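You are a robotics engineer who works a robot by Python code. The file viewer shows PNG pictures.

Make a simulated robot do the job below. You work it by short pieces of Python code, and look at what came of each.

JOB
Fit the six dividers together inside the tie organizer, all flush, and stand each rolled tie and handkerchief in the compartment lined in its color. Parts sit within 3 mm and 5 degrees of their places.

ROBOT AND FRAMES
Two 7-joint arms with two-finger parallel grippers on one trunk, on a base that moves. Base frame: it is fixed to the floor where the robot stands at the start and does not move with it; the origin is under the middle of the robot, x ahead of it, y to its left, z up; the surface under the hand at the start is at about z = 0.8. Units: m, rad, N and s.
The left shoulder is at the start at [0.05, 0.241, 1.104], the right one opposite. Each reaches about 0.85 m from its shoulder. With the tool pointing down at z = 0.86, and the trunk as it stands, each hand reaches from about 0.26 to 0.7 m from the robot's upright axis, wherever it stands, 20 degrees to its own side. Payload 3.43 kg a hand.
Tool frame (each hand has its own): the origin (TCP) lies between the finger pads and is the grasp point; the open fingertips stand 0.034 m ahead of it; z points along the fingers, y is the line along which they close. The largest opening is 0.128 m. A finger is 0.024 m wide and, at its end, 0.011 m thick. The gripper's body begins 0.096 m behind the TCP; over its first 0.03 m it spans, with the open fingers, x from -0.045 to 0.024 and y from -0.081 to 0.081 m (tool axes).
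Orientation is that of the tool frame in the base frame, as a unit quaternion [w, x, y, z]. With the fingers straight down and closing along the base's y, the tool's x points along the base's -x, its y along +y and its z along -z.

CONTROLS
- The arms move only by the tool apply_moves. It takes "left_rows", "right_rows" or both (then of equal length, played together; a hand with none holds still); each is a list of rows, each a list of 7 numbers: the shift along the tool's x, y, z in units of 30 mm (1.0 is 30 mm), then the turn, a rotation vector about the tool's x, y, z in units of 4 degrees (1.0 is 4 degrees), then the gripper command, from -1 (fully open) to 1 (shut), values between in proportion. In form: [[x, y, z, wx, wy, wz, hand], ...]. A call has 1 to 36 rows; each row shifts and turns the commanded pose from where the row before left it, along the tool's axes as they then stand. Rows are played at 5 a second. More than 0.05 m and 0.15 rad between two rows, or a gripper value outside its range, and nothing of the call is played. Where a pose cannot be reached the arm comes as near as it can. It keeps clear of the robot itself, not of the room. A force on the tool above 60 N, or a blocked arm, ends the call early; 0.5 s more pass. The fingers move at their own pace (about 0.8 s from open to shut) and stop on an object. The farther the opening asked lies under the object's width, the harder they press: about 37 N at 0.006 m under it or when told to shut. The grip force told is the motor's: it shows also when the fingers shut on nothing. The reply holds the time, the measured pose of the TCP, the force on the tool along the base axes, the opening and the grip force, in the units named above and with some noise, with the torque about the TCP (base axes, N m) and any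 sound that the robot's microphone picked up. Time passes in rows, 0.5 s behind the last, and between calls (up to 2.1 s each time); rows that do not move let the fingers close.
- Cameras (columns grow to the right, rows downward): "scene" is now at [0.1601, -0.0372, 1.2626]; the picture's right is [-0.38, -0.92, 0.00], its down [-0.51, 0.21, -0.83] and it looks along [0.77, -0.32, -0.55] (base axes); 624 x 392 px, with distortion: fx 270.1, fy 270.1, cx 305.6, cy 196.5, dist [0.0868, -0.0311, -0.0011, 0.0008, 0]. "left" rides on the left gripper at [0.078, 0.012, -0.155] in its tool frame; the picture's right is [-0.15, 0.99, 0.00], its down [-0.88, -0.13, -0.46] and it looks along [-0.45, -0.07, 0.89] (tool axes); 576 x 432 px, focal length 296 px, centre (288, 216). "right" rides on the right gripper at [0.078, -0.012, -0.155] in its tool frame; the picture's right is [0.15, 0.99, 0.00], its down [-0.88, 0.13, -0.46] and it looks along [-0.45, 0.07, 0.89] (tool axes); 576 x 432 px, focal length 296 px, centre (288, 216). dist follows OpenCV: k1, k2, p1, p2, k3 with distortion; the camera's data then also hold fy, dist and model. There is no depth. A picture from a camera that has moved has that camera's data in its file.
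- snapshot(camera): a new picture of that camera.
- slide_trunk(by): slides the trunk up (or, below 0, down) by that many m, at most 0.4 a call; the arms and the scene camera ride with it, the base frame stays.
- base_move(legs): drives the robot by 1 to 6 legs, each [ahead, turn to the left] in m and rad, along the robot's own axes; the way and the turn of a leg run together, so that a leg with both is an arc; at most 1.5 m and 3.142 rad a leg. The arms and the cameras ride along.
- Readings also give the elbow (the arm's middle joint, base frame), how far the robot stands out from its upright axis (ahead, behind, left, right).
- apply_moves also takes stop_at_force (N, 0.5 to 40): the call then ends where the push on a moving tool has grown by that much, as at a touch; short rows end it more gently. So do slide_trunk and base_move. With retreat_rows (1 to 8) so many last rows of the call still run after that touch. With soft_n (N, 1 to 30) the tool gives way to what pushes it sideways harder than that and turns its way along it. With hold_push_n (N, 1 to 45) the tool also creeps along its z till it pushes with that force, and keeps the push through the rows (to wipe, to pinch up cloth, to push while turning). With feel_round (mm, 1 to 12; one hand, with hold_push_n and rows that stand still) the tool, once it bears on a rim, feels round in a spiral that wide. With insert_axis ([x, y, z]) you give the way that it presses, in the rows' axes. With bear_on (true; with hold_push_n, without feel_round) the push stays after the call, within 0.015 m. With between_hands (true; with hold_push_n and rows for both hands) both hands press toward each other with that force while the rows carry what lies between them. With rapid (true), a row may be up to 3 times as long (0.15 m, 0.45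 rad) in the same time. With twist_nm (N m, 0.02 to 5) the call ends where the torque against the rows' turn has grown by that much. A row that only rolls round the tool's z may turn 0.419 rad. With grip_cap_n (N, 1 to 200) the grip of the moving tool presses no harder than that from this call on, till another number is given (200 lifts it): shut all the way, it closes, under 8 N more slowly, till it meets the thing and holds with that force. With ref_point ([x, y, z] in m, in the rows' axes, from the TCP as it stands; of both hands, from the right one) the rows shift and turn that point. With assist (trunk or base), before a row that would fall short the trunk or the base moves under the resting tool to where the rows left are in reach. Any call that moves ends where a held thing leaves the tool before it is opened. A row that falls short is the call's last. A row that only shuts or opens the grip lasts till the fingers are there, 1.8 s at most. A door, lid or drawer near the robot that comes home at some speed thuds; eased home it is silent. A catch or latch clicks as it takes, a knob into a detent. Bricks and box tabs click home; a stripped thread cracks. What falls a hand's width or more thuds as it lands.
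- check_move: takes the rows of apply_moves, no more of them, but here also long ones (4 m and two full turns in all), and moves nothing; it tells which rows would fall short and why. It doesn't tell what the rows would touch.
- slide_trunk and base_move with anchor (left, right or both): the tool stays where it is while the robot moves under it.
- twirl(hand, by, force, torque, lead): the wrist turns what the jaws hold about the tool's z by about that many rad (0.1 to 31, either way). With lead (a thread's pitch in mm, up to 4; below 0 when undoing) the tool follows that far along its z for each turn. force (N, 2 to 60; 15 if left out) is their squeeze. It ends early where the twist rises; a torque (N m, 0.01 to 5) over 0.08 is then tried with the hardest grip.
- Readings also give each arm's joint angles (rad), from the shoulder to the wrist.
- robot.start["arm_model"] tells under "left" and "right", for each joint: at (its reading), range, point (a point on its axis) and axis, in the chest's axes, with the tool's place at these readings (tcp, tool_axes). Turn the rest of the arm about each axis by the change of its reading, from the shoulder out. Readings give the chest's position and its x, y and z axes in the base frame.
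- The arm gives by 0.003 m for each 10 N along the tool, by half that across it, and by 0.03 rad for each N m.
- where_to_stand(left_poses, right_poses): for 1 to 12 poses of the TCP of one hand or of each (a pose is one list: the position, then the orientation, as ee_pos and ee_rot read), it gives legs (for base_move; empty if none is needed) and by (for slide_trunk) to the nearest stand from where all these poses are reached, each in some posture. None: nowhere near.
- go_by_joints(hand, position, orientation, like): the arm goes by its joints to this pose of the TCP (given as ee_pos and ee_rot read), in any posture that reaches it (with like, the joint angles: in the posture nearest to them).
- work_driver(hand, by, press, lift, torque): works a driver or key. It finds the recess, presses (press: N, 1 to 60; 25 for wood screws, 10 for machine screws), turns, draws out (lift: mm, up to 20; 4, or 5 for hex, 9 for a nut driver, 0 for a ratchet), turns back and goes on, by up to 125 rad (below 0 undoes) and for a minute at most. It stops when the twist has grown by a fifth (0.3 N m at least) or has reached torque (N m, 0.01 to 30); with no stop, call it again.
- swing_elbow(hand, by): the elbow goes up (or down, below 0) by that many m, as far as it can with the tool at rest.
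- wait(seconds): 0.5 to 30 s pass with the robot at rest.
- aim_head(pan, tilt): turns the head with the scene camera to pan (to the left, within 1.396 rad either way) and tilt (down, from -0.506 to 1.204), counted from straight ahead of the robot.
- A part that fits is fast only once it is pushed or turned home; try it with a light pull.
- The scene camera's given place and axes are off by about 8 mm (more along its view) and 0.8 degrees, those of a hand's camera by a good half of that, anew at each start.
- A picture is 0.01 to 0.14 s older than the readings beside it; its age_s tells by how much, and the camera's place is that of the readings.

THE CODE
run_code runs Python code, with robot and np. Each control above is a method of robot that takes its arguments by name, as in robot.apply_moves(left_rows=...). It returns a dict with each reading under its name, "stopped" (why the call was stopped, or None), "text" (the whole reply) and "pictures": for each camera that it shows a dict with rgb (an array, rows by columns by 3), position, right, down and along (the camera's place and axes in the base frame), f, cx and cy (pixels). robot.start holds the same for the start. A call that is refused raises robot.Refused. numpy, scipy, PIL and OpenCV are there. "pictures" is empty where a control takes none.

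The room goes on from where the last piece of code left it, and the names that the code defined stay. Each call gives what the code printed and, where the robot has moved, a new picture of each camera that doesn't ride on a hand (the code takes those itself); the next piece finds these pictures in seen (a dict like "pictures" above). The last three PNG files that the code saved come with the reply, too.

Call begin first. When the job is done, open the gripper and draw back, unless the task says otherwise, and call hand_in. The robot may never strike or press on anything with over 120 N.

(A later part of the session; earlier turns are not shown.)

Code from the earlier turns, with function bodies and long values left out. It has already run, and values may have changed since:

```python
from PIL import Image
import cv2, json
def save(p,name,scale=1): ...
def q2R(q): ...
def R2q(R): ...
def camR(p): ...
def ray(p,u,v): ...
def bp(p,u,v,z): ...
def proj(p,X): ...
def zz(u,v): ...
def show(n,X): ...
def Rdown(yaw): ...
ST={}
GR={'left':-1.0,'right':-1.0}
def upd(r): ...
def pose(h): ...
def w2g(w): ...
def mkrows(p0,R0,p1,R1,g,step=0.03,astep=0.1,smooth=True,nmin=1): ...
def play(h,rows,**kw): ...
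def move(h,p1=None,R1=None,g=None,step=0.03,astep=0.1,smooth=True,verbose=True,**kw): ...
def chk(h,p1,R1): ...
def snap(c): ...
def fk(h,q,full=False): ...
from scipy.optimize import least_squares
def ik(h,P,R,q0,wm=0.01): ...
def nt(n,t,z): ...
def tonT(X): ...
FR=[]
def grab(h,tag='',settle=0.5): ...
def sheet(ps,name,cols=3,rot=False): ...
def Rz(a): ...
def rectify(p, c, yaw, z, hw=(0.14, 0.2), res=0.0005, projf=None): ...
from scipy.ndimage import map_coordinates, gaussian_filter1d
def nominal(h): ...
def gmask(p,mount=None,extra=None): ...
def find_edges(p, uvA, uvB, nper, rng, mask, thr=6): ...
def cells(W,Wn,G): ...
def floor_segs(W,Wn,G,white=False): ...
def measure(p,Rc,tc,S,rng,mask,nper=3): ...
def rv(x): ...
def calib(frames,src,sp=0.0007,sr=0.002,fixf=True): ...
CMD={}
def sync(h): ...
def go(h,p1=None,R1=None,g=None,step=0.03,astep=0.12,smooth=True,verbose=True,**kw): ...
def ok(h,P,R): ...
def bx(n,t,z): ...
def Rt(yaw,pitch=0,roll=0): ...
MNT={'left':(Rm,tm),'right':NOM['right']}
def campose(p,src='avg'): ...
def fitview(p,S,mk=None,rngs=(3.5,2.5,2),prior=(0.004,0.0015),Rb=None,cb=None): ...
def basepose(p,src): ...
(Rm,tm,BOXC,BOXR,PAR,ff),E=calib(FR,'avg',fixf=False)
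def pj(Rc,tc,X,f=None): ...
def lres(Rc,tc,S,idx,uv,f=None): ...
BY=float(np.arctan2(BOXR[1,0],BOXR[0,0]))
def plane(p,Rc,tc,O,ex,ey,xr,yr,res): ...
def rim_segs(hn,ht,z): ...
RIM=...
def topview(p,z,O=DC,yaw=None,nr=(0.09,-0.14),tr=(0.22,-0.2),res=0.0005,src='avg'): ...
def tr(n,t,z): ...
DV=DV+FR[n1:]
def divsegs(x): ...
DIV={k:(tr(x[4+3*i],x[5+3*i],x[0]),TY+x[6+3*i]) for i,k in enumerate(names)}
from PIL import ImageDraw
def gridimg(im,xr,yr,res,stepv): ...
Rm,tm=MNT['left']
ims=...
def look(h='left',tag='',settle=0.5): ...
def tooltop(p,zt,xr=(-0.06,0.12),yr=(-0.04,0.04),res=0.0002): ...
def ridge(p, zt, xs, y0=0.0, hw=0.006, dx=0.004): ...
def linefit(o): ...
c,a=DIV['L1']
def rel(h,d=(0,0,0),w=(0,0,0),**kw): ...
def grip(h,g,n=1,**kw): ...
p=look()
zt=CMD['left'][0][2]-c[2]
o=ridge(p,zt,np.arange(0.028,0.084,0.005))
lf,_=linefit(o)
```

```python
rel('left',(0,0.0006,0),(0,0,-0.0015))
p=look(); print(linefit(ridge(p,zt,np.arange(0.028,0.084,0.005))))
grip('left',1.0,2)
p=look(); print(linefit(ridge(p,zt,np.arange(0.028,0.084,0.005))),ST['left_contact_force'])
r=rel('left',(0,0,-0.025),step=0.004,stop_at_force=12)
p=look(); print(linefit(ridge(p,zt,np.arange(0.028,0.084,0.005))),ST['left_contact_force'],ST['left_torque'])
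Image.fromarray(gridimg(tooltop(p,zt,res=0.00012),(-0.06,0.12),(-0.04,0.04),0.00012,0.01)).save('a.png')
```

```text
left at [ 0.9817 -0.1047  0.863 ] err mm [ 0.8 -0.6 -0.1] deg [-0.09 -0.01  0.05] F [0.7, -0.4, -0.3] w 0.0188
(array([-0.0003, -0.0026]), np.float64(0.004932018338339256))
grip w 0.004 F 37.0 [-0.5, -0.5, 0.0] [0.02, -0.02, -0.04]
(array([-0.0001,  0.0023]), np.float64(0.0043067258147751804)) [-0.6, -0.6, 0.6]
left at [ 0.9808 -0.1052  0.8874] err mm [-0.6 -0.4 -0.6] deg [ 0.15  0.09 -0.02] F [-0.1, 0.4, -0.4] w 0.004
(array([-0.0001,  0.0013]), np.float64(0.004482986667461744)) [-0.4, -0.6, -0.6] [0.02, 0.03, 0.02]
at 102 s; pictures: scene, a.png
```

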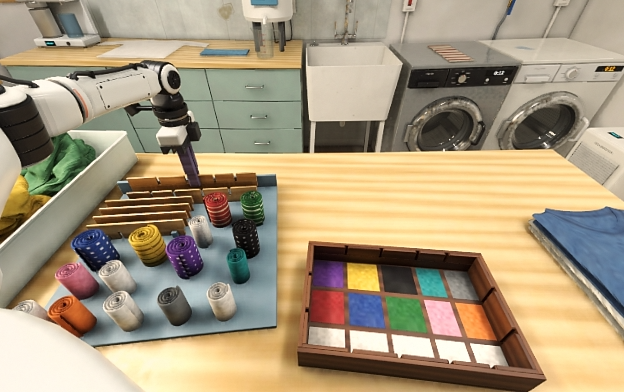

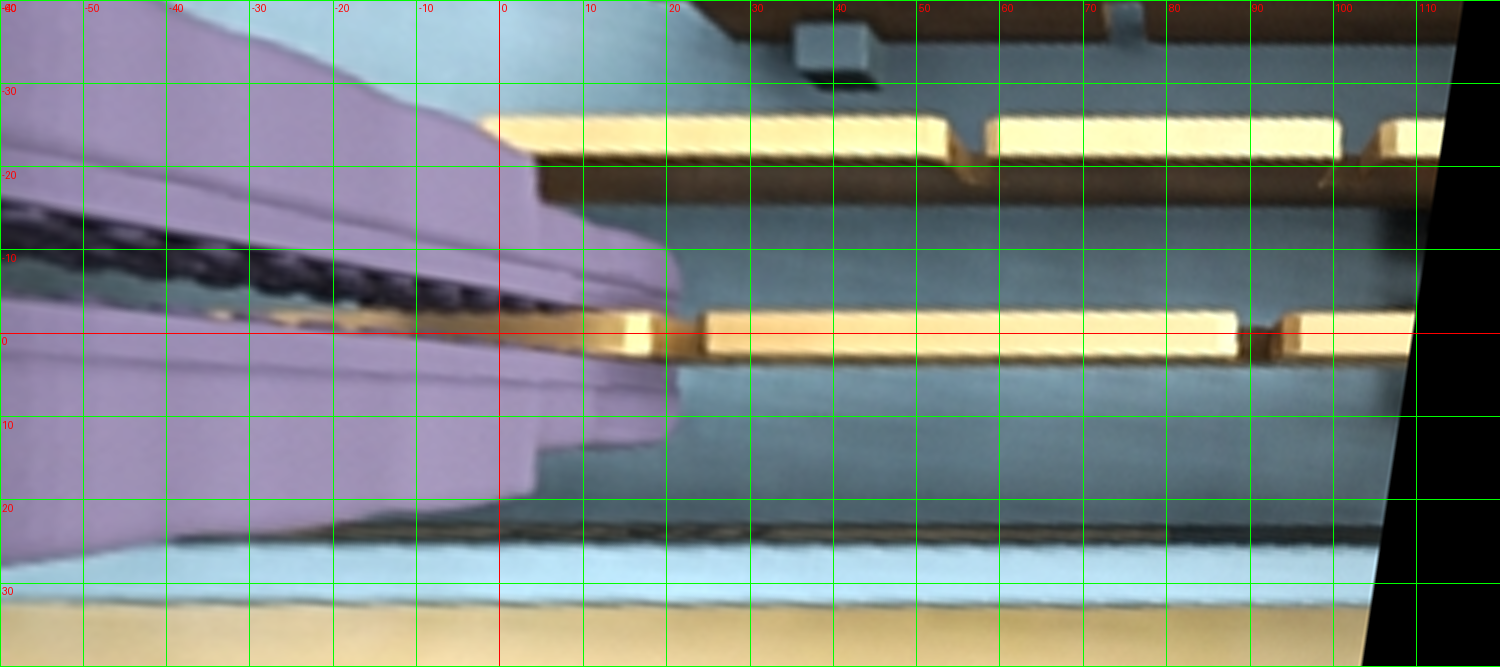

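```python
GN=[(cells(*PAR)[1][i][1]+cells(*PAR)[1][i+1][0])/2 for i in range(2)]
GT=[(cells(*PAR)[0][i][1]+cells(*PAR)[0][i+1][0])/2 for i in range(4)]
print(GN,GT)
def bxf(n,t,z): return BOXC+BOXR@[n,t,z]
def toolinbox(p,S=None,extra=None,prior=(0.003,0.002),rngs=(3.5,2.5,1.5),draw=None):
    if S is None: S=np.concatenate([floor_segs(*PAR),rim_segs(*RIM)])
    mk=gmask(p,MNT[p['h']],extra)
    n,n2,rms,x=fitview(p,S,mk,rngs,prior)
    Rm,tm=MNT[p['h']]; R=p['Rcb']@Rm.T; P=p['tcb']-R@tm
    print('  boxfit',n,n2,rms,'d',np.degrees(x[:3]).round(2),(x[3:]*1e3).round(1))
    if draw:
        im=cv2.resize(p['rgb'],None,fx=2.5,fy=2.5,interpolation=cv2.INTER_CUBIC)
        for u in p['uv']: cv2.circle(im,tuple((u*2.5).round().astype(int)),2,(0,255,0),-1)
        Image.fromarray(im[:800]).save(draw)
    return P,R
def divmask(H):
    return [[x,y,z] for x in(-0.02,0.12) for y in(-0.0,0.0) for z in(H['zt'],H['zt']+0.048)]
def diverr(p,H,tgt,S=None,draw=None):
    # H: held divider (x0,y0,slope,zt,L); tgt: (centre n,t, direction of tool x in box frame)
    P,R=toolinbox(p,S,divmask(H),draw=draw)
    E=[P+R@[H['x0']+s*H['L']/2,H['y0']+H['sl']*(H['x0']+s*H['L']/2),H['zt']+0.048] for s in(1,-1)]
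    ex=np.array(tgt[2],float); ey=np.cross([0,0,-1],ex); c=np.array([tgt[0],tgt[1],0])
    m=(E[0]+E[1])/2-c; d=E[0]-E[1]
    e=dict(x=m@ex,y=m@ey,yaw=d@ey/H['L'],z=m[2],pitch=d[2]/H['L'],roll=R[:,2]@ey)
    print('  err mm: along %.2f across %.2f | ends across %.2f %.2f | bottom z %.1f %.1f | yaw %.2f roll %.2f deg'%(e['x']*1e3,e['y']*1e3,(E[0]-c)@ey*1e3,(E[1]-c)@ey*1e3,E[0][2]*1e3,E[1][2]*1e3,np.degrees(e['yaw']),np.degrees(e['roll'])))
    return e
H=dict(x0=0.0006,y0=-0.0001,sl=0.0013,zt=0.006,L=0.327)
P,R=CMD['left']
go('left',[P[0],P[1],0.975],step=0.02)
go('left',bxf(GN[0],0,0.975-BOXC[2]),Rdown(BY-np.pi/2),step=0.025)
look()
go('left',bxf(GN[0],-H['x0'],0.047+0.054+0.008),Rdown(BY-np.pi/2),step=0.015)
p=look(); lf,_=linefit(ridge(p,H['zt'],np.arange(0.028,0.084,0.005))); print(lf); H['y0'],H['sl']=lf
TG=(GN[0],0,[0,1,0])
e=diverr(p,H,TG,draw='b.png')
Image.fromarray(gridimg(tooltop(p,zt,res=0.00012),(-0.06,0.12),(-0.04,0.04),0.00012,0.01)).save('a.png')
```

```text
[np.float64(0.02748756941771764), np.float64(-0.04341237592681141)] [np.float64(0.0904251115076998), np.float64(0.01952516616317075), np.float64(-0.0513747791813583), np.float64(-0.10634991801679358)]
left at [ 0.981  -0.1047  0.9746] err mm [ 0.2 -0.2 -0.4] deg [0.01 0.02 0.06] F [-0.7, 0.0, -0.6] w 0.004
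left at [ 0.5323 -0.4358  0.975 ] err mm [-0.7 -0.   0. ] deg [-0.22  0.13  0.25] F [0.0, 0.4, -0.5] w 0.004
left at [ 0.5318 -0.4363  0.9196] err mm [-0.9  0.  -1.5] deg [ 0.22 -0.13 -0.42] F [-0.1, -0.1, 0.8] w 0.004
[-0.0001 -0.0001]
  boxfit 60 60 0.1 d [-0.06  0.04  0.08] [ 0.6 -0.2 -0.4]
  err mm: along -0.33 across 0.02 | ends across 0.83 -0.78 | bottom z 54.4 53.3 | yaw 0.28 roll -0.02 deg
at 111 s; pictures: scene, b.png, a.png
```

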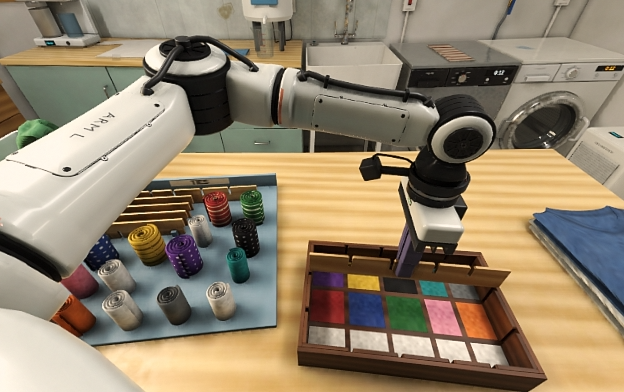

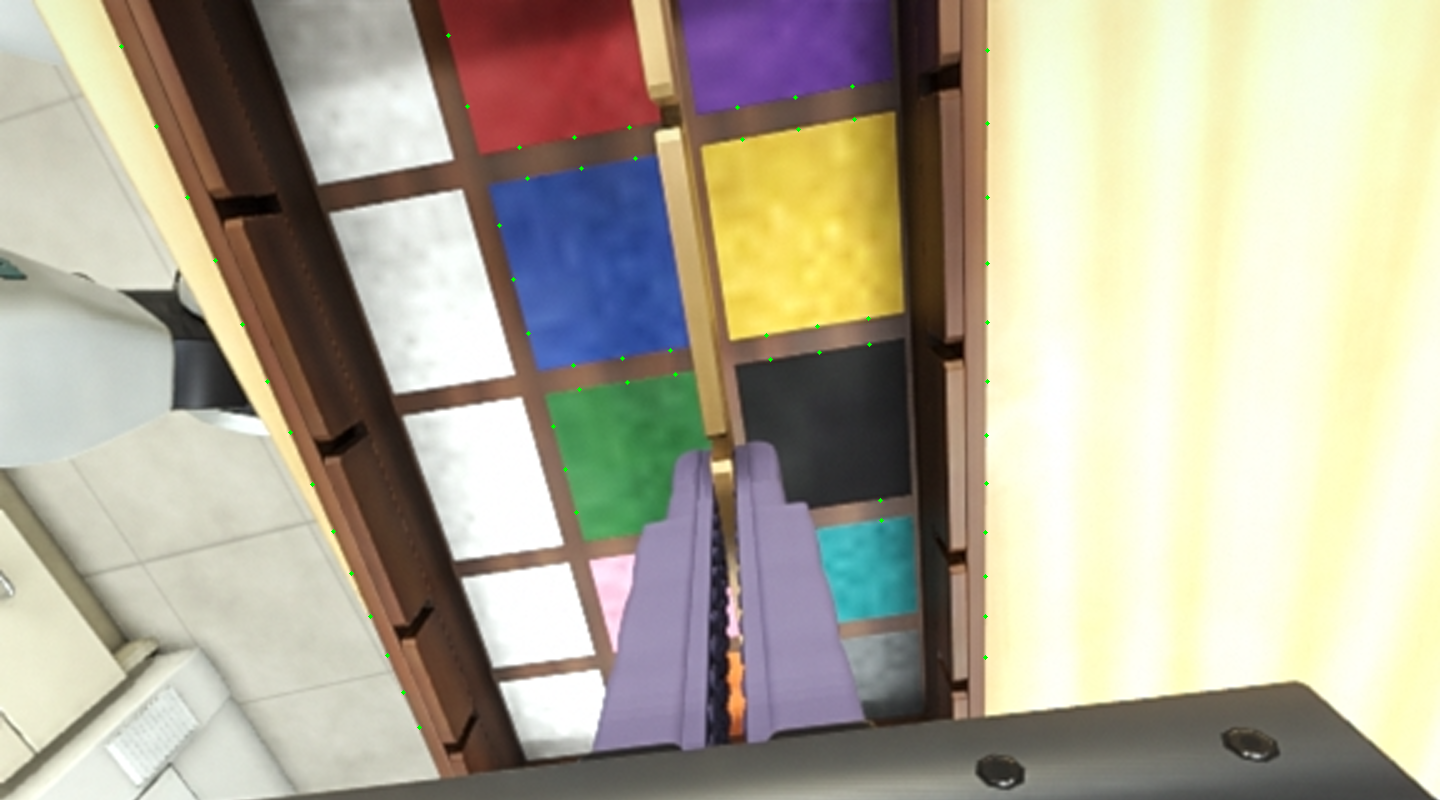

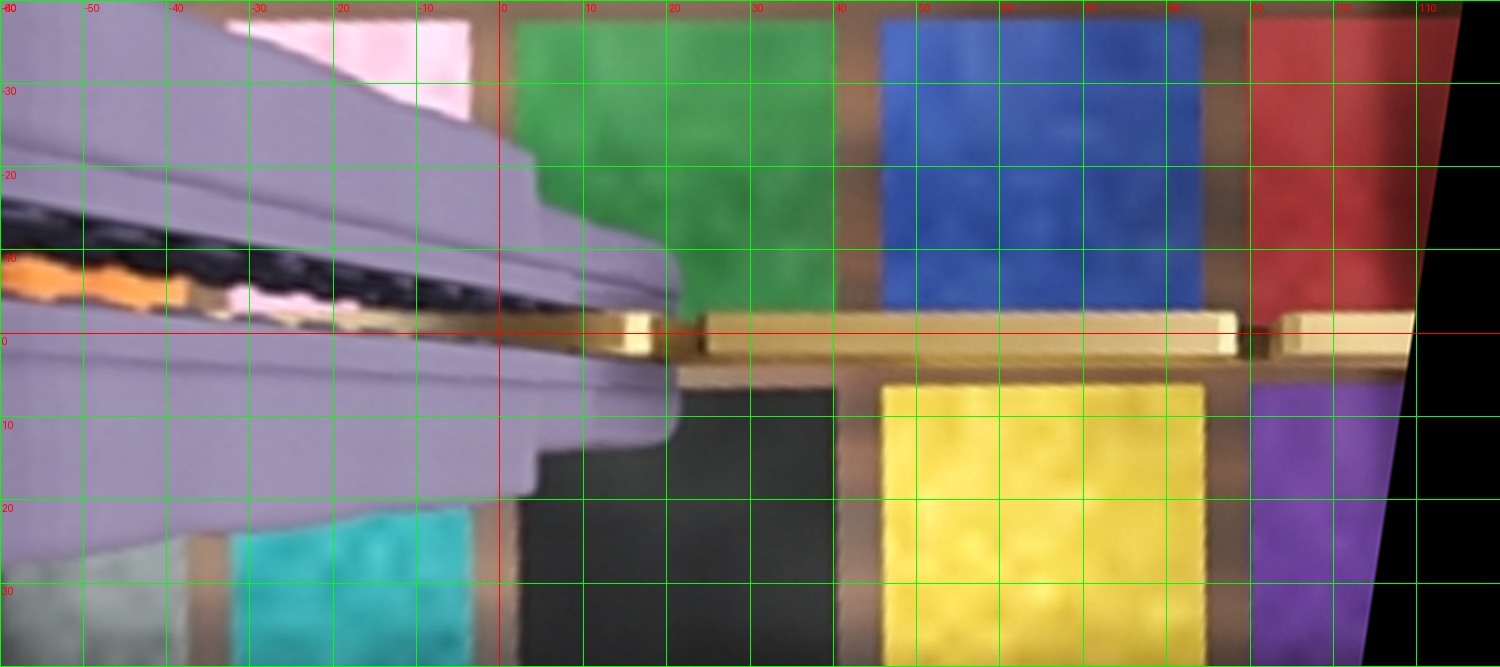

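```python
H['sl']=0.001
def corr(e,dz=0,gain=1.0,**kw):
    return rel('left',(-e['x']*gain,-e['y']*gain,dz),(0,0,-e['yaw']*gain),**kw)
corr(e,0.004)
p=look(); e=diverr(p,H,TG)
for i in range(3):
    if abs(e['x'])<0.00035 and abs(e['y'])+abs(e['yaw'])*H['L']/2<0.0006: break
    corr(e,0); p=look(); e=diverr(p,H,TG)
```

```text
left at [ 0.5331 -0.4364  0.9149] err mm [ 0.7 -0.5 -1.4] deg [-0.   -0.01  0.33] F [0.0, 0.2, -0.3] w 0.004
  boxfit 60 60 0.1 d [0.11 0.02 0.04] [ 0.4 -0.4  0.5]
  err mm: along -0.40 across 0.27 | ends across -0.08 0.61 | bottom z 50.2 48.7 | yaw -0.12 roll -0.04 deg
left at [ 0.533  -0.438   0.9164] err mm [ 0.6 -1.7  1.2] deg [0.03 0.   0.14] F [-0.2, -0.9, 0.7] w 0.004
  boxfit 60 60 0.1 d [0.05 0.04 0.02] [0.3 0.8 0.1]
  err mm: along 0.67 across 0.31 | ends across -0.10 0.71 | bottom z 51.0 49.7 | yaw -0.14 roll -0.05 deg
left at [ 0.5317 -0.4372  0.9155] err mm [-0.4  0.1 -0.9] deg [ 0.05 -0.06 -0.45] F [0.2, 0.7, -0.4] w 0.004
  boxfit 60 60 0.11 d [-0.    0.09  0.09] [0.5 0.1 0. ]
  err mm: along -0.59 across -0.71 | ends across 0.35 -1.77 | bottom z 50.3 48.9 | yaw 0.37 roll -0.05 deg
left at [ 0.5326 -0.4368  0.9155] err mm [ 0.2 -0.3 -0.2] deg [0.01 0.02 0.28] F [0.6, 0.2, -1.3] w 0.004
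  boxfit 60 60 0.1 d [0.01 0.05 0.01] [ 0.8 -0.7  0.2]
  err mm: along -0.50 across 0.29 | ends across -0.12 0.69 | bottom z 50.1 48.7 | yaw -0.14 roll -0.00 deg
at 115 s; pictures: scene
```

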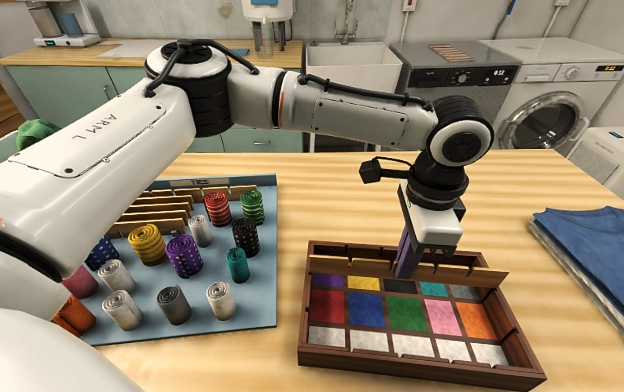

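```python
r=rel('left',(0,0,0.010),step=0.0012,smooth=False,stop_at_force=5)
print(r['text'].split('right_ee_pos')[0])
p=look(); e=diverr(p,H,TG); print(linefit(ridge(p,H['zt'],np.arange(0.028,0.084,0.005))),ST['left_contact_force'],ST['left_torque'])
```

```text
left at [ 0.5336 -0.4366  0.9048] err mm [ 1.2 -0.4 -0.5] deg [ 0.09  0.33 -0.1 ] F [-1.8, 2.2, -0.3] w 0.004
time_s: 117.2
left_ee_pos: [0.5336, -0.4366, 0.9048]
left_ee_rot: [-0.003, 0.846, 0.534, 0.0]
left_contact_force: [-1.8, 2.2, -0.3]
left_torque: [0.12, 0.11, 0.06]
left_grip_width: 0.004
left_grip_force: 37.0
left_joint angles: [1.686, 0.408, -1.765, 1.567, 1.684, -1.428, 0.098]
left_elbow: [0.671, -0.1729, 1.1815]

  boxfit 58 58 0.11 d [-0.    0.02  0.01] [ 0.2 -0.8  0.1]
  err mm: along 0.07 across 0.42 | ends across 0.29 0.56 | bottom z 39.9 38.3 | yaw -0.05 roll -0.30 deg
(array([-0.0001,  0.0008]), np.float64(0.014364613702064433)) [-1.3, 1.8, -0.3] [0.04, 0.08, -0.01]
at 118 s; pictures: scene
```

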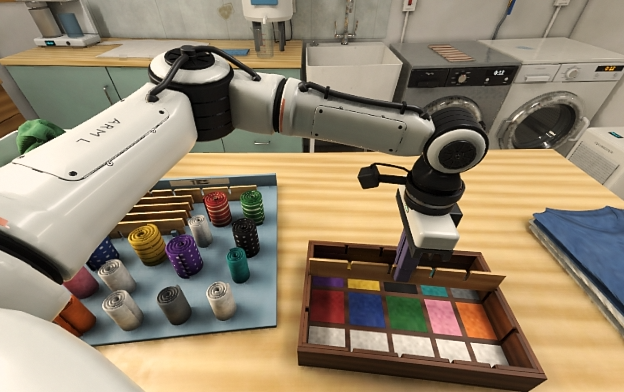

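```python
r=rel('left',(0,-0.0005,0.030),step=0.003,smooth=False,stop_at_force=8)
p=look(); e=diverr(p,H,TG); print(ST['left_contact_force'],ST['left_torque'])
if not r['stopped']:
    r=rel('left',(0,0,0.014),step=0.001,smooth=False,stop_at_force=8)
    p=look(); e=diverr(p,H,TG); print(ST['left_contact_force'],ST['left_torque'])
save(p,'a.png',2)
```

```text
left at [ 0.5319 -0.4358  0.8762] err mm [-1.1 -0.2  1.1] deg [-0.18 -0.01 -0.  ] F [-0.8, -0.9, 0.0] w 0.004
  boxfit 53 53 0.1 d [0.03 0.02 0.  ] [ 0.9 -0.1  1.1]
  err mm: along 0.12 across 0.36 | ends across 0.24 0.48 | bottom z 11.5 10.4 | yaw -0.04 roll -0.13 deg
[-2.4, 1.1, -0.2] [0.04, 0.06, -0.01]
left at [ 0.5328 -0.4366  0.864 ] err mm [ 0.3 -0.4  1.9] deg [-0.29 -0.09  0.05] F [0.7, -1.0, 3.2] w 0.004
  boxfit 48 48 0.09 d [ 0.04 -0.04  0.01] [-0.1 -0.3  0.5]
  err mm: along 0.20 across 0.02 | ends across -0.27 0.32 | bottom z -1.2 -1.6 | yaw -0.10 roll 0.05 deg
[-0.1, -0.6, 3.3] [-0.32, 0.21, -0.05]
at 124 s; pictures: scene, a.png
```

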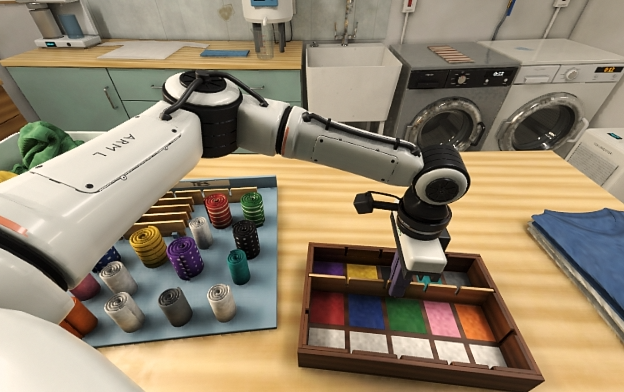

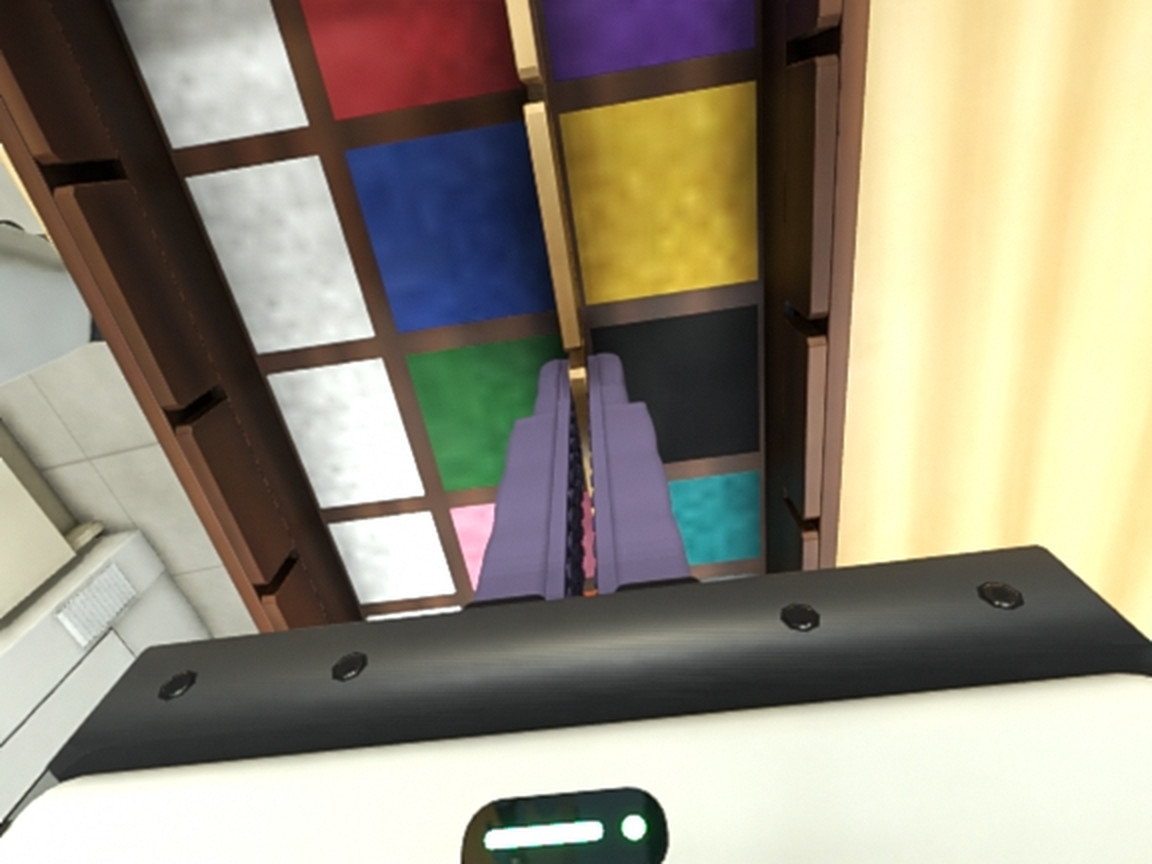

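```python
r=rel('left',(0,0,0.003),step=0.001,smooth=False,stop_at_force=8)
p=look(); e=diverr(p,H,TG); print(ST['left_contact_force'],ST['left_torque'])
grip('left',w2g(0.019),2)
rel('left',(0,0,-0.05),step=0.012)
look()
go('left',bxf(0.0,0.0,0.17),Rdown(BY-np.pi/4)); p=look('left','afterL1'); save(p,'b.png',2)
c,a=DIV['L2']
go('left',c+[0,0,0.12],Rdown(BY),step=0.035)
go('left',c+[0,0,0.10],Rdown(a+np.pi/2))
look()
go('left',c+[0,0,0.048],Rdown(a+np.pi/2),step=0.02)
p=look(); print(CMD['left'][0])
zt=CMD['left'][0][2]-c[2]
lf,_=linefit(ridge(p,zt,np.arange(0.028,0.084,0.005))); print(lf)
Image.fromarray(gridimg(tooltop(p,zt,res=0.00012),(-0.06,0.12),(-0.04,0.04),0.00012,0.01)).save('a.png')
```

```text
left at [ 0.5328 -0.4365  0.864 ] err mm [-0.1 -0.5  2.7] deg [-0.11 -0.04  0.  ] F [-0.5, 0.5, 9.2] w 0.004
  boxfit 48 48 0.1 d [ 0.06 -0.03  0.01] [-0.1 -0.4  0.5]
  err mm: along 0.25 across 0.04 | ends across -0.26 0.34 | bottom z -1.3 -1.6 | yaw -0.10 roll 0.12 deg
[-0.5, 0.5, 9.6] [0.06, 0.03, 0.01]
grip w 0.0193 F 0.0 [-0.4, -0.4, 0.6] [0.01, -0.03, -0.03]
left at [ 0.5314 -0.4356  0.9104] err mm [-1.4  0.3 -3.8] deg [ 0.05  0.07 -0.  ] F [0.2, 0.4, -0.1] w 0.0193
left at [ 0.5094 -0.4261  0.9802] err mm [ 1.2 -2.2 -1.9] deg [ 0.31 -0.36  0.04] F [-0.3, -0.2, 0.0] w 0.0193
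left at [ 0.9504 -0.0946  0.9734] err mm [-2.8  1.7 -3.7] deg [-0.37  0.44 -0.09] F [0.2, 0.1, -0.3] w 0.0193
left at [ 0.9525 -0.0948  0.9551] err mm [-0.7  1.5 -2. ] deg [-0.12  0.34  0.31] F [0.0, -0.1, 0.6] w 0.0193
left at [ 0.9542 -0.0947  0.9066] err mm [1.  1.6 1.5] deg [-0.05  0.25  0.31] F [-0.6, 0.4, 0.2] w 0.0193
[ 0.9532 -0.0949  0.9068]
[-0.0018  0.0016]
at 141 s; pictures: scene, b.png, a.png
```

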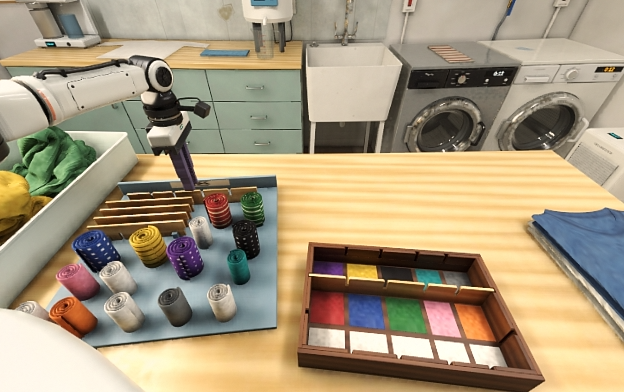

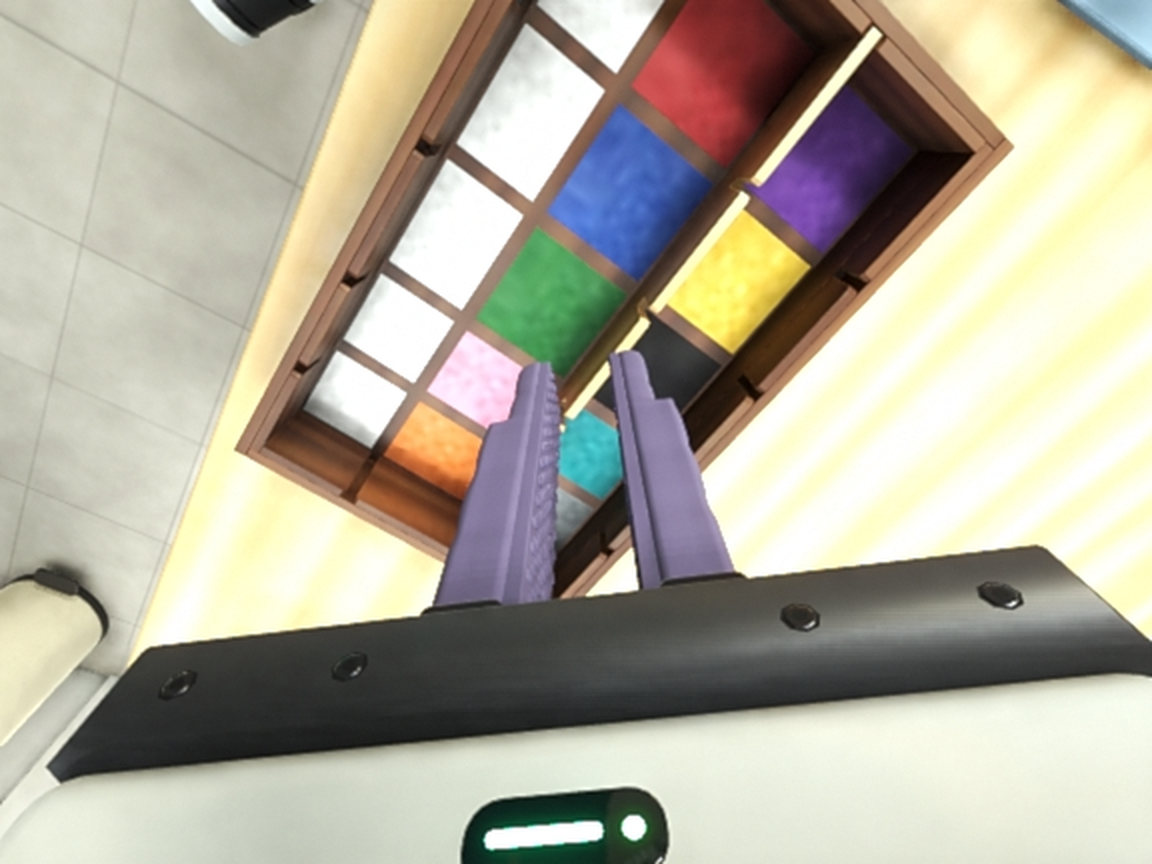

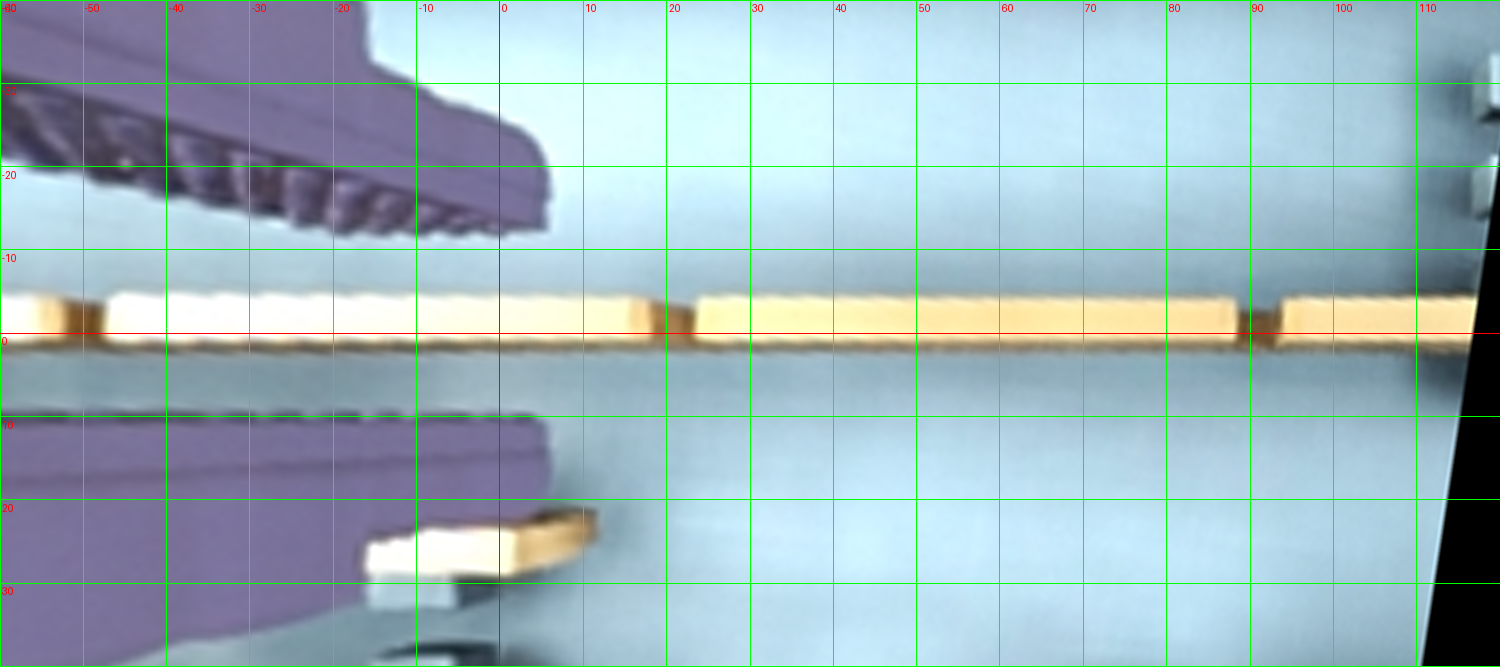

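```python
XS=np.arange(0.028,0.084,0.005)
def showtop(p,zt,name='a.png'): Image.fromarray(gridimg(tooltop(p,zt,res=0.00012),(-0.06,0.12),(-0.04,0.04),0.00012,0.01)).save(name)
def pickdiv(c,lf,zt,dx=0,XS=XS):
    rel('left',(dx,lf[0],zt-0.006),(0,0,lf[1]),step=0.005,stop_at_force=6)
    p=look(); zt=CMD['left'][0][2]-c[2]
    lf,_=linefit(ridge(p,zt,XS)); print('zt',zt,lf)
    if abs(lf[0])>0.0008:
        rel('left',(0,lf[0]*0.7,0)); p=look(); print(linefit(ridge(p,zt,XS)))
    grip('left',1.0,2)
    look()
    r=rel('left',(0,0,-0.025),step=0.004,stop_at_force=12)
    p=look(); lf,_=linefit(ridge(p,zt,XS)); print(lf,ST['left_contact_force'],ST['left_torque'])
    showtop(p,zt); return zt,lf,p
zt,lf,p=pickdiv(c,lf,zt)
```

```text
left at [ 0.9552 -0.0957  0.8618] err mm [ 0.4 -0.3 -1.3] deg [-0.    0.    0.21] F [-0.9, -0.1, 0.2] w 0.0193
zt 0.004923875692582236 [0.001  0.0011]
left at [ 0.9534 -0.0948  0.8621] err mm [-1.3  0.5  0.1] deg [-0.   -0.01  0.11] F [-0.9, 0.8, -0.5] w 0.0193
(array([-0.    ,  0.0013]), np.float64(0.0027204103130634206))
grip w 0.0041 F 37.0 [-0.7, 0.1, 0.3] [-0.03, 0.0, 0.02]
left at [ 0.9552 -0.0936  0.8853] err mm [ 0.8  1.1 -1.9] deg [ 0.17 -0.03 -0.12] F [0.4, 0.0, -0.3] w 0.0041
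[-0.0002  0.0032] [0.0, -0.4, -0.7] [0.01, 0.0, 0.03]
at 149 s; pictures: scene, a.png
```

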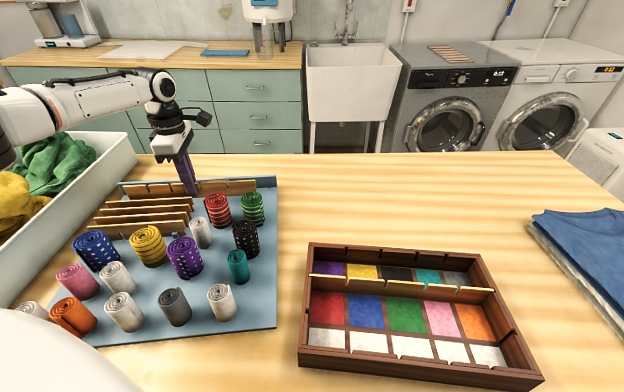

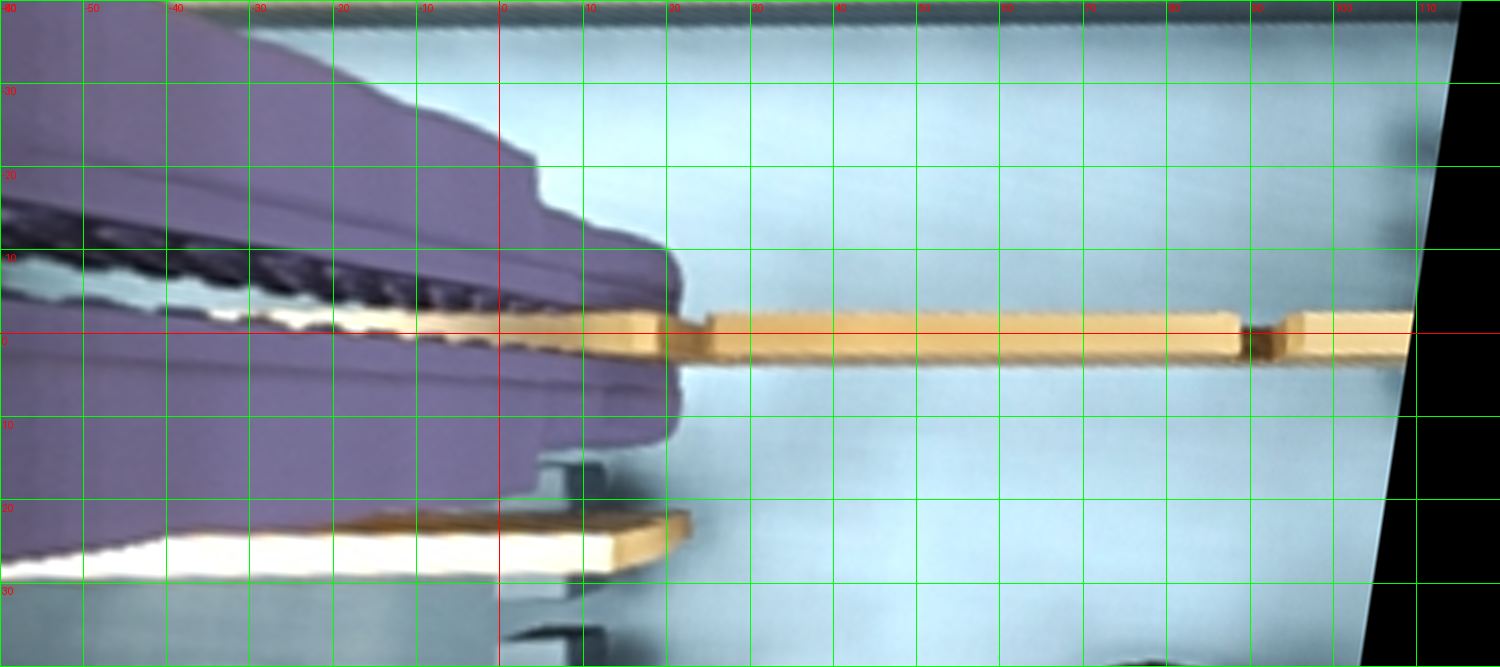

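```python
OCC=[]
def occbox(n0,n1,t0,t1,z0,z1): return np.array([[n,t,z] for n in(n0,n1) for t in(t0,t1) for z in(z0,z1)])
def occmask(p,Rc,tc):
    m=np.zeros((432,576),np.uint8)
    for B in OCC:
        uv=pj(Rc,tc,B)
        if ((B-tc)@Rc)[:,2].min()>0.02: cv2.fillConvexPoly(m,cv2.convexHull(np.clip(uv,-5000,5000).round().astype(np.int32)),1)
    return cv2.dilate(m,np.ones((13,13),np.uint8))>0
def toolinbox(p,S=None,extra=None,prior=(0.003,0.002),rngs=(3.5,2.5,1.5),draw=None):
    if S is None: S=np.concatenate([floor_segs(*PAR),rim_segs(*RIM)])
    Rc,tc=campose(p)
    mk=gmask(p,MNT[p['h']],extra)|occmask(p,BOXR.T@Rc,BOXR.T@(tc-BOXC))
    n,n2,rms,x=fitview(p,S,mk,rngs,prior)
    Rm,tm=MNT[p['h']]; R=p['Rcb']@Rm.T; P=p['tcb']-R@tm
    print('  boxfit',n,n2,rms,'d',np.degrees(x[:3]).round(2),(x[3:]*1e3).round(1))
    if draw:
        im=cv2.resize(p['rgb'],None,fx=2.5,fy=2.5,interpolation=cv2.INTER_CUBIC)
        for u in p['uv']: cv2.circle(im,tuple((u*2.5).round().astype(int)),2,(0,255,0),-1)
        Image.fromarray(im[:800]).save(draw)
    return P,R
OCC.append(occbox(GN[0]-.0025,GN[0]+.0025,-0.16,0.16,0,0.047))
H=dict(x0=0.0011,y0=-0.0001,sl=0.001,zt=0.0049,L=0.327)
P,R=CMD['left']
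go('left',[P[0],P[1],0.975],step=0.02)
go('left',[0.70,-0.33,0.975],Rdown(BY+np.radians(60)),step=0.025)
go('left',bxf(0.03,0,0.975-BOXC[2]),Rdown(BY-np.radians(20)),step=0.025)
go('left',bxf(GN[1],0,0.96-BOXC[2]),Rdown(BY-np.pi/2),step=0.025)
look()
go('left',bxf(GN[1],-H['x0'],0.047+0.053+0.008),Rdown(BY-np.pi/2),step=0.015)
p=look(); lf,_=linefit(ridge(p,H['zt'],XS)); print(lf)
TG=(GN[1],0,[0,1,0])
e=diverr(p,H,TG,draw='b.png'); showtop(p,H['zt'])
```

```text
left at [ 0.9562 -0.0937  0.9762] err mm [ 0.4 -0.2  1.2] deg [ 0.09 -0.05  0.02] F [-0.5, -1.1, -0.1] w 0.0041
left at [ 0.6982 -0.332   0.9755] err mm [-1.8 -2.   0.5] deg [-0.26 -0.32  0.26] F [0.4, -1.1, -0.1] w 0.0041
left at [ 0.5336 -0.4386  0.9729] err mm [-1.6 -1.7 -2.1] deg [-0.13 -0.32  0.18] F [-1.3, 0.3, -0.4] w 0.0041
left at [ 0.4687 -0.4089  0.9577] err mm [-0.3 -3.7 -2.3] deg [-0.17 -0.38  0.09] F [0.1, 0.6, -0.1] w 0.0041
left at [ 0.4689 -0.4054  0.9188] err mm [ 0.4  0.8 -1.3] deg [0.1  0.06 0.25] F [0.6, 0.4, 0.1] w 0.0041
[0.0005 0.0009]
  boxfit 51 51 0.12 d [-0.01 -0.06  0.02] [ 0.5 -0.   0.2]
  err mm: along 0.74 across 0.71 | ends across 0.10 1.31 | bottom z 54.4 54.0 | yaw -0.21 roll -0.10 deg
at 162 s; pictures: scene, b.png, a.png
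```

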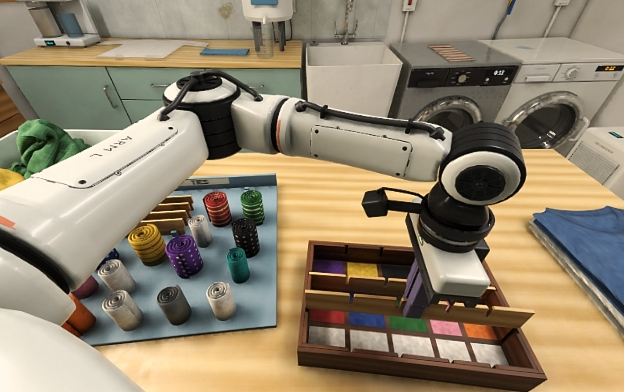

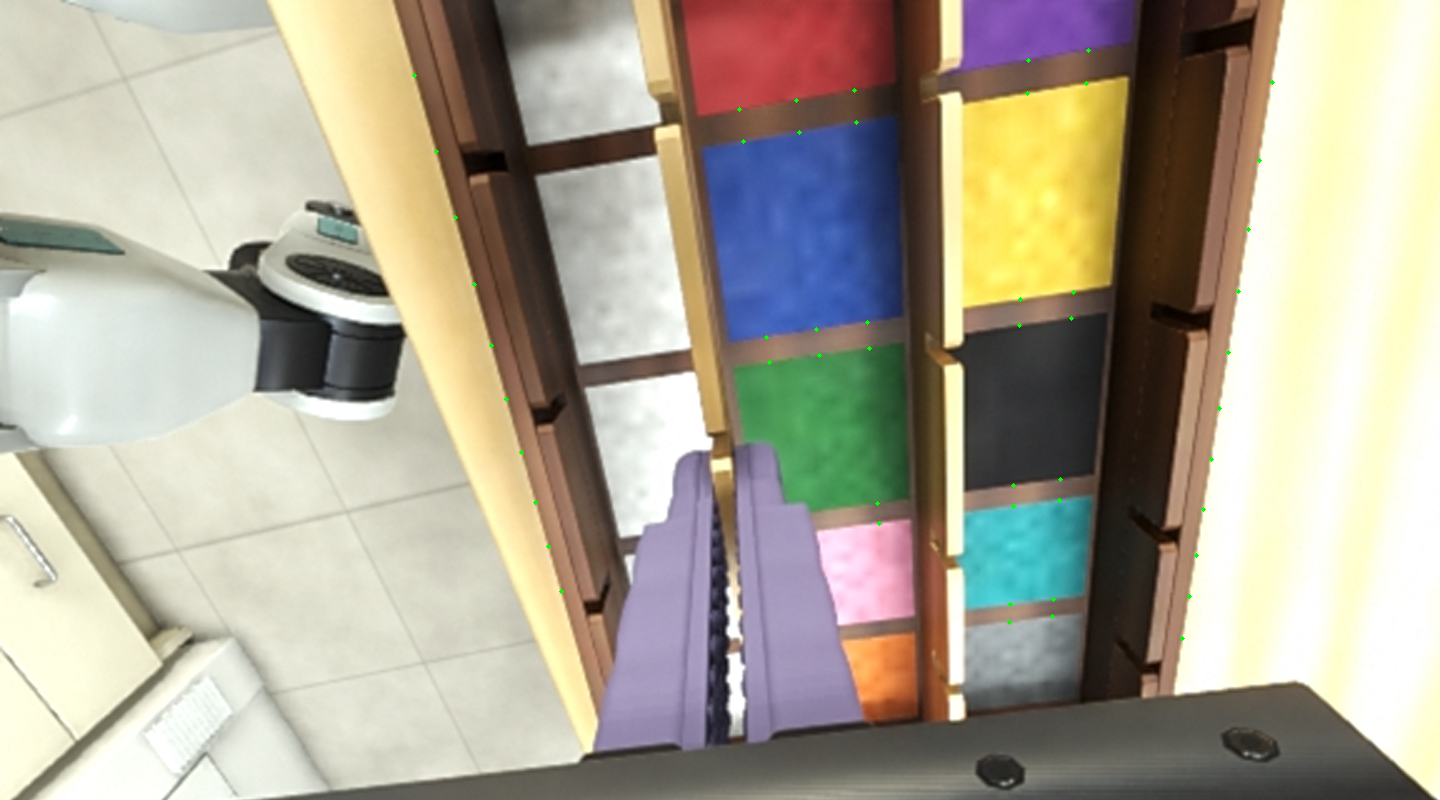

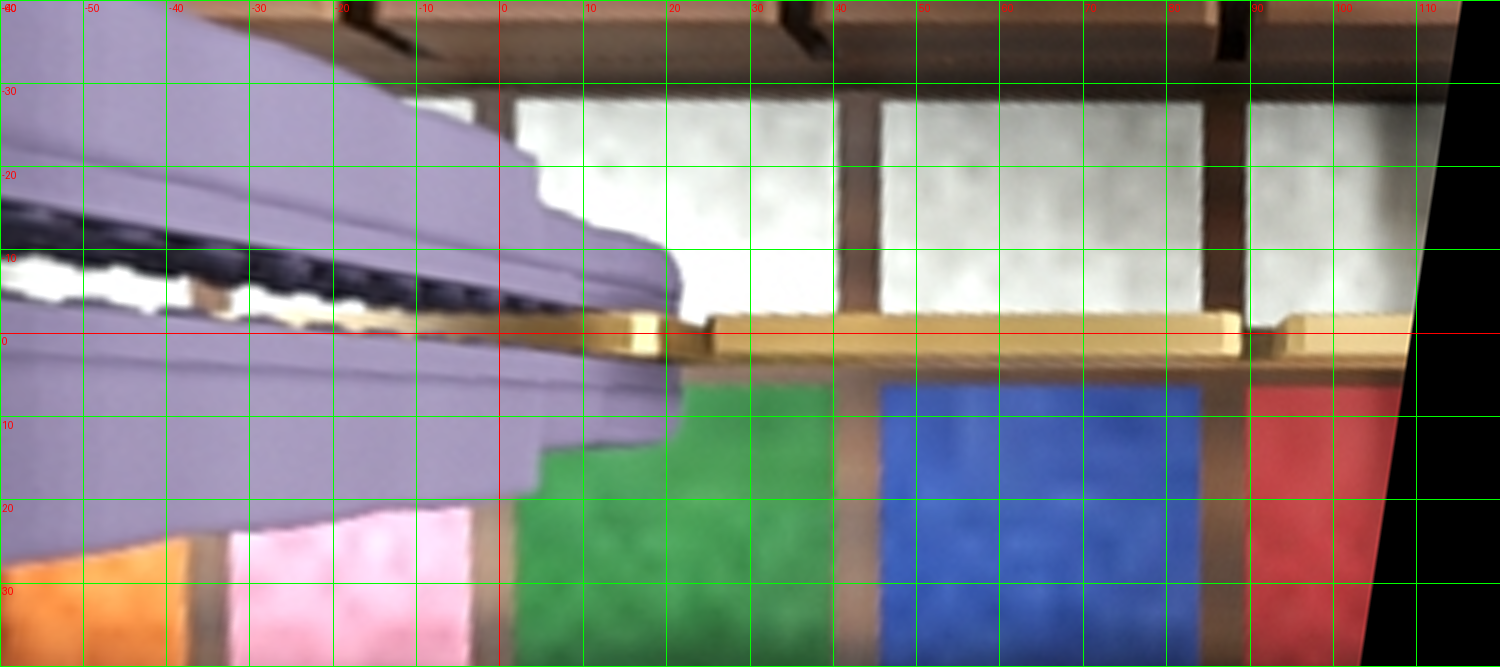

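```python
def servo(e,H,TG,zgoal,tolx=0.00055,toly=0.0009,n=8):
    for i in range(n):
        good=abs(e['x'])<tolx and abs(e['y'])+abs(e['yaw'])*H['L']/2<toly
        if good and e['z']<zgoal+0.0015: return e,True
        corr(e,e['z']-zgoal if e['z']>zgoal+0.0015 else 0,gain=0.55,verbose=False)
        p=look(); e=diverr(p,H,TG)
    return e,False
e,good=servo(e,H,TG,0.0495); print(good)
if good:
    r=rel('left',(0,0,0.010),step=0.0012,smooth=False,stop_at_force=5)
    p=look(); e=diverr(p,H,TG); print(ST['left_contact_force'],ST['left_torque'])
```

```text
boxfit 51 51 0.12 d [-0.01 -0.01  0.01] [-0.5  0.4 -0.1]
  err mm: along -0.42 across -0.58 | ends across 0.28 -1.44 | bottom z 50.0 49.6 | yaw 0.30 roll -0.05 deg
  boxfit 51 51 0.11 d [-0.01 -0.    0.02] [-0.5  0.4 -0.1]
  err mm: along -0.45 across -0.49 | ends across 0.32 -1.29 | bottom z 50.1 49.6 | yaw 0.28 roll -0.05 deg
  boxfit 51 51 0.12 d [-0.07 -0.06  0.03] [-0.2 -0.   0.1]
  err mm: along -0.45 across -0.38 | ends across -1.01 0.24 | bottom z 51.0 50.6 | yaw -0.22 roll -0.11 deg
  boxfit 51 51 0.12 d [-0.09 -0.04  0.04] [-0.3  0.6 -0.6]
  err mm: along 0.13 across 0.24 | ends across -0.37 0.86 | bottom z 50.9 50.5 | yaw -0.22 roll -0.17 deg
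True
left at [ 0.4687 -0.4065  0.9054] err mm [-0.2  0.1 -0.8] deg [-0.03  0.    0.02] F [-0.1, 0.1, -0.4] w 0.0041
  boxfit 50 50 0.11 d [-0.07 -0.06  0.04] [-0.1  0.8  0.3]
  err mm: along 0.78 across -0.30 | ends across -0.69 0.10 | bottom z 40.5 40.2 | yaw -0.14 roll -0.10 deg
[0.4, 0.3, -1.3] [0.0, -0.04, -0.05]
at 169 s; pictures: scene
```

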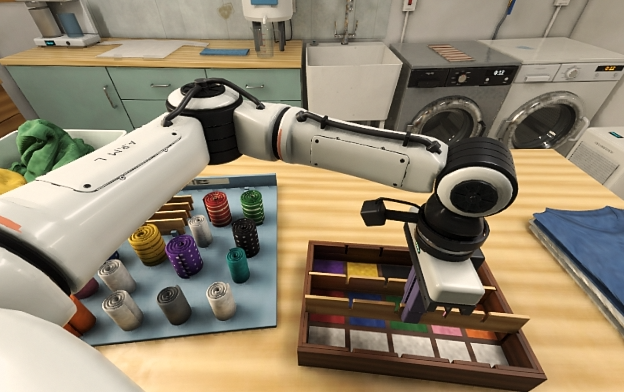

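```python
r=rel('left',(-0.0004,0.0002,0.030),step=0.003,smooth=False,stop_at_force=8)
p=look(); e=diverr(p,H,TG); print(ST['left_contact_force'],ST['left_torque'])
if not r['stopped']:
    r=rel('left',(-e['x']*0.5,0,e['z']+0.0015+0.0035),step=0.001,smooth=False,stop_at_force=10)
    p=look(); e=diverr(p,H,TG); print(ST['left_contact_force'],ST['left_torque'])
```

```text
left at [ 0.4671 -0.4059  0.8741] err mm [-1.3  0.4 -0.9] deg [0.05 0.19 0.09] F [1.4, 1.4, -0.7] w 0.0041
  boxfit 45 45 0.12 d [-0.01 -0.06 -0.01] [0.6 0.2 0.7]
  err mm: along -0.38 across -0.42 | ends across -0.74 -0.11 | bottom z 10.8 10.4 | yaw -0.11 roll -0.10 deg
[0.6, 0.2, -0.2] [0.0, -0.02, -0.11]
STOPPED: stopped in row 16 (left hand): the force on the tool changed by as much as was asked; the commanded pose now lies on the row's line, as far along as the tool got
left at [ 0.4679 -0.4049  0.8646] err mm [0.5 1.2 5.2] deg [-0.15 -0.11  0.07] F [-0.2, 0.0, 1.4] w 0.0041
  boxfit 41 41 0.1 d [-0.02 -0.    0.01] [ 0.7  0.2 -0.1]
  err mm: along 0.90 across -0.07 | ends across -0.61 0.48 | bottom z -0.5 -0.5 | yaw -0.19 roll -0.06 deg
[0.6, 0.2, 1.1] [0.01, 0.01, -0.03]
at 176 s; pictures: scene
```

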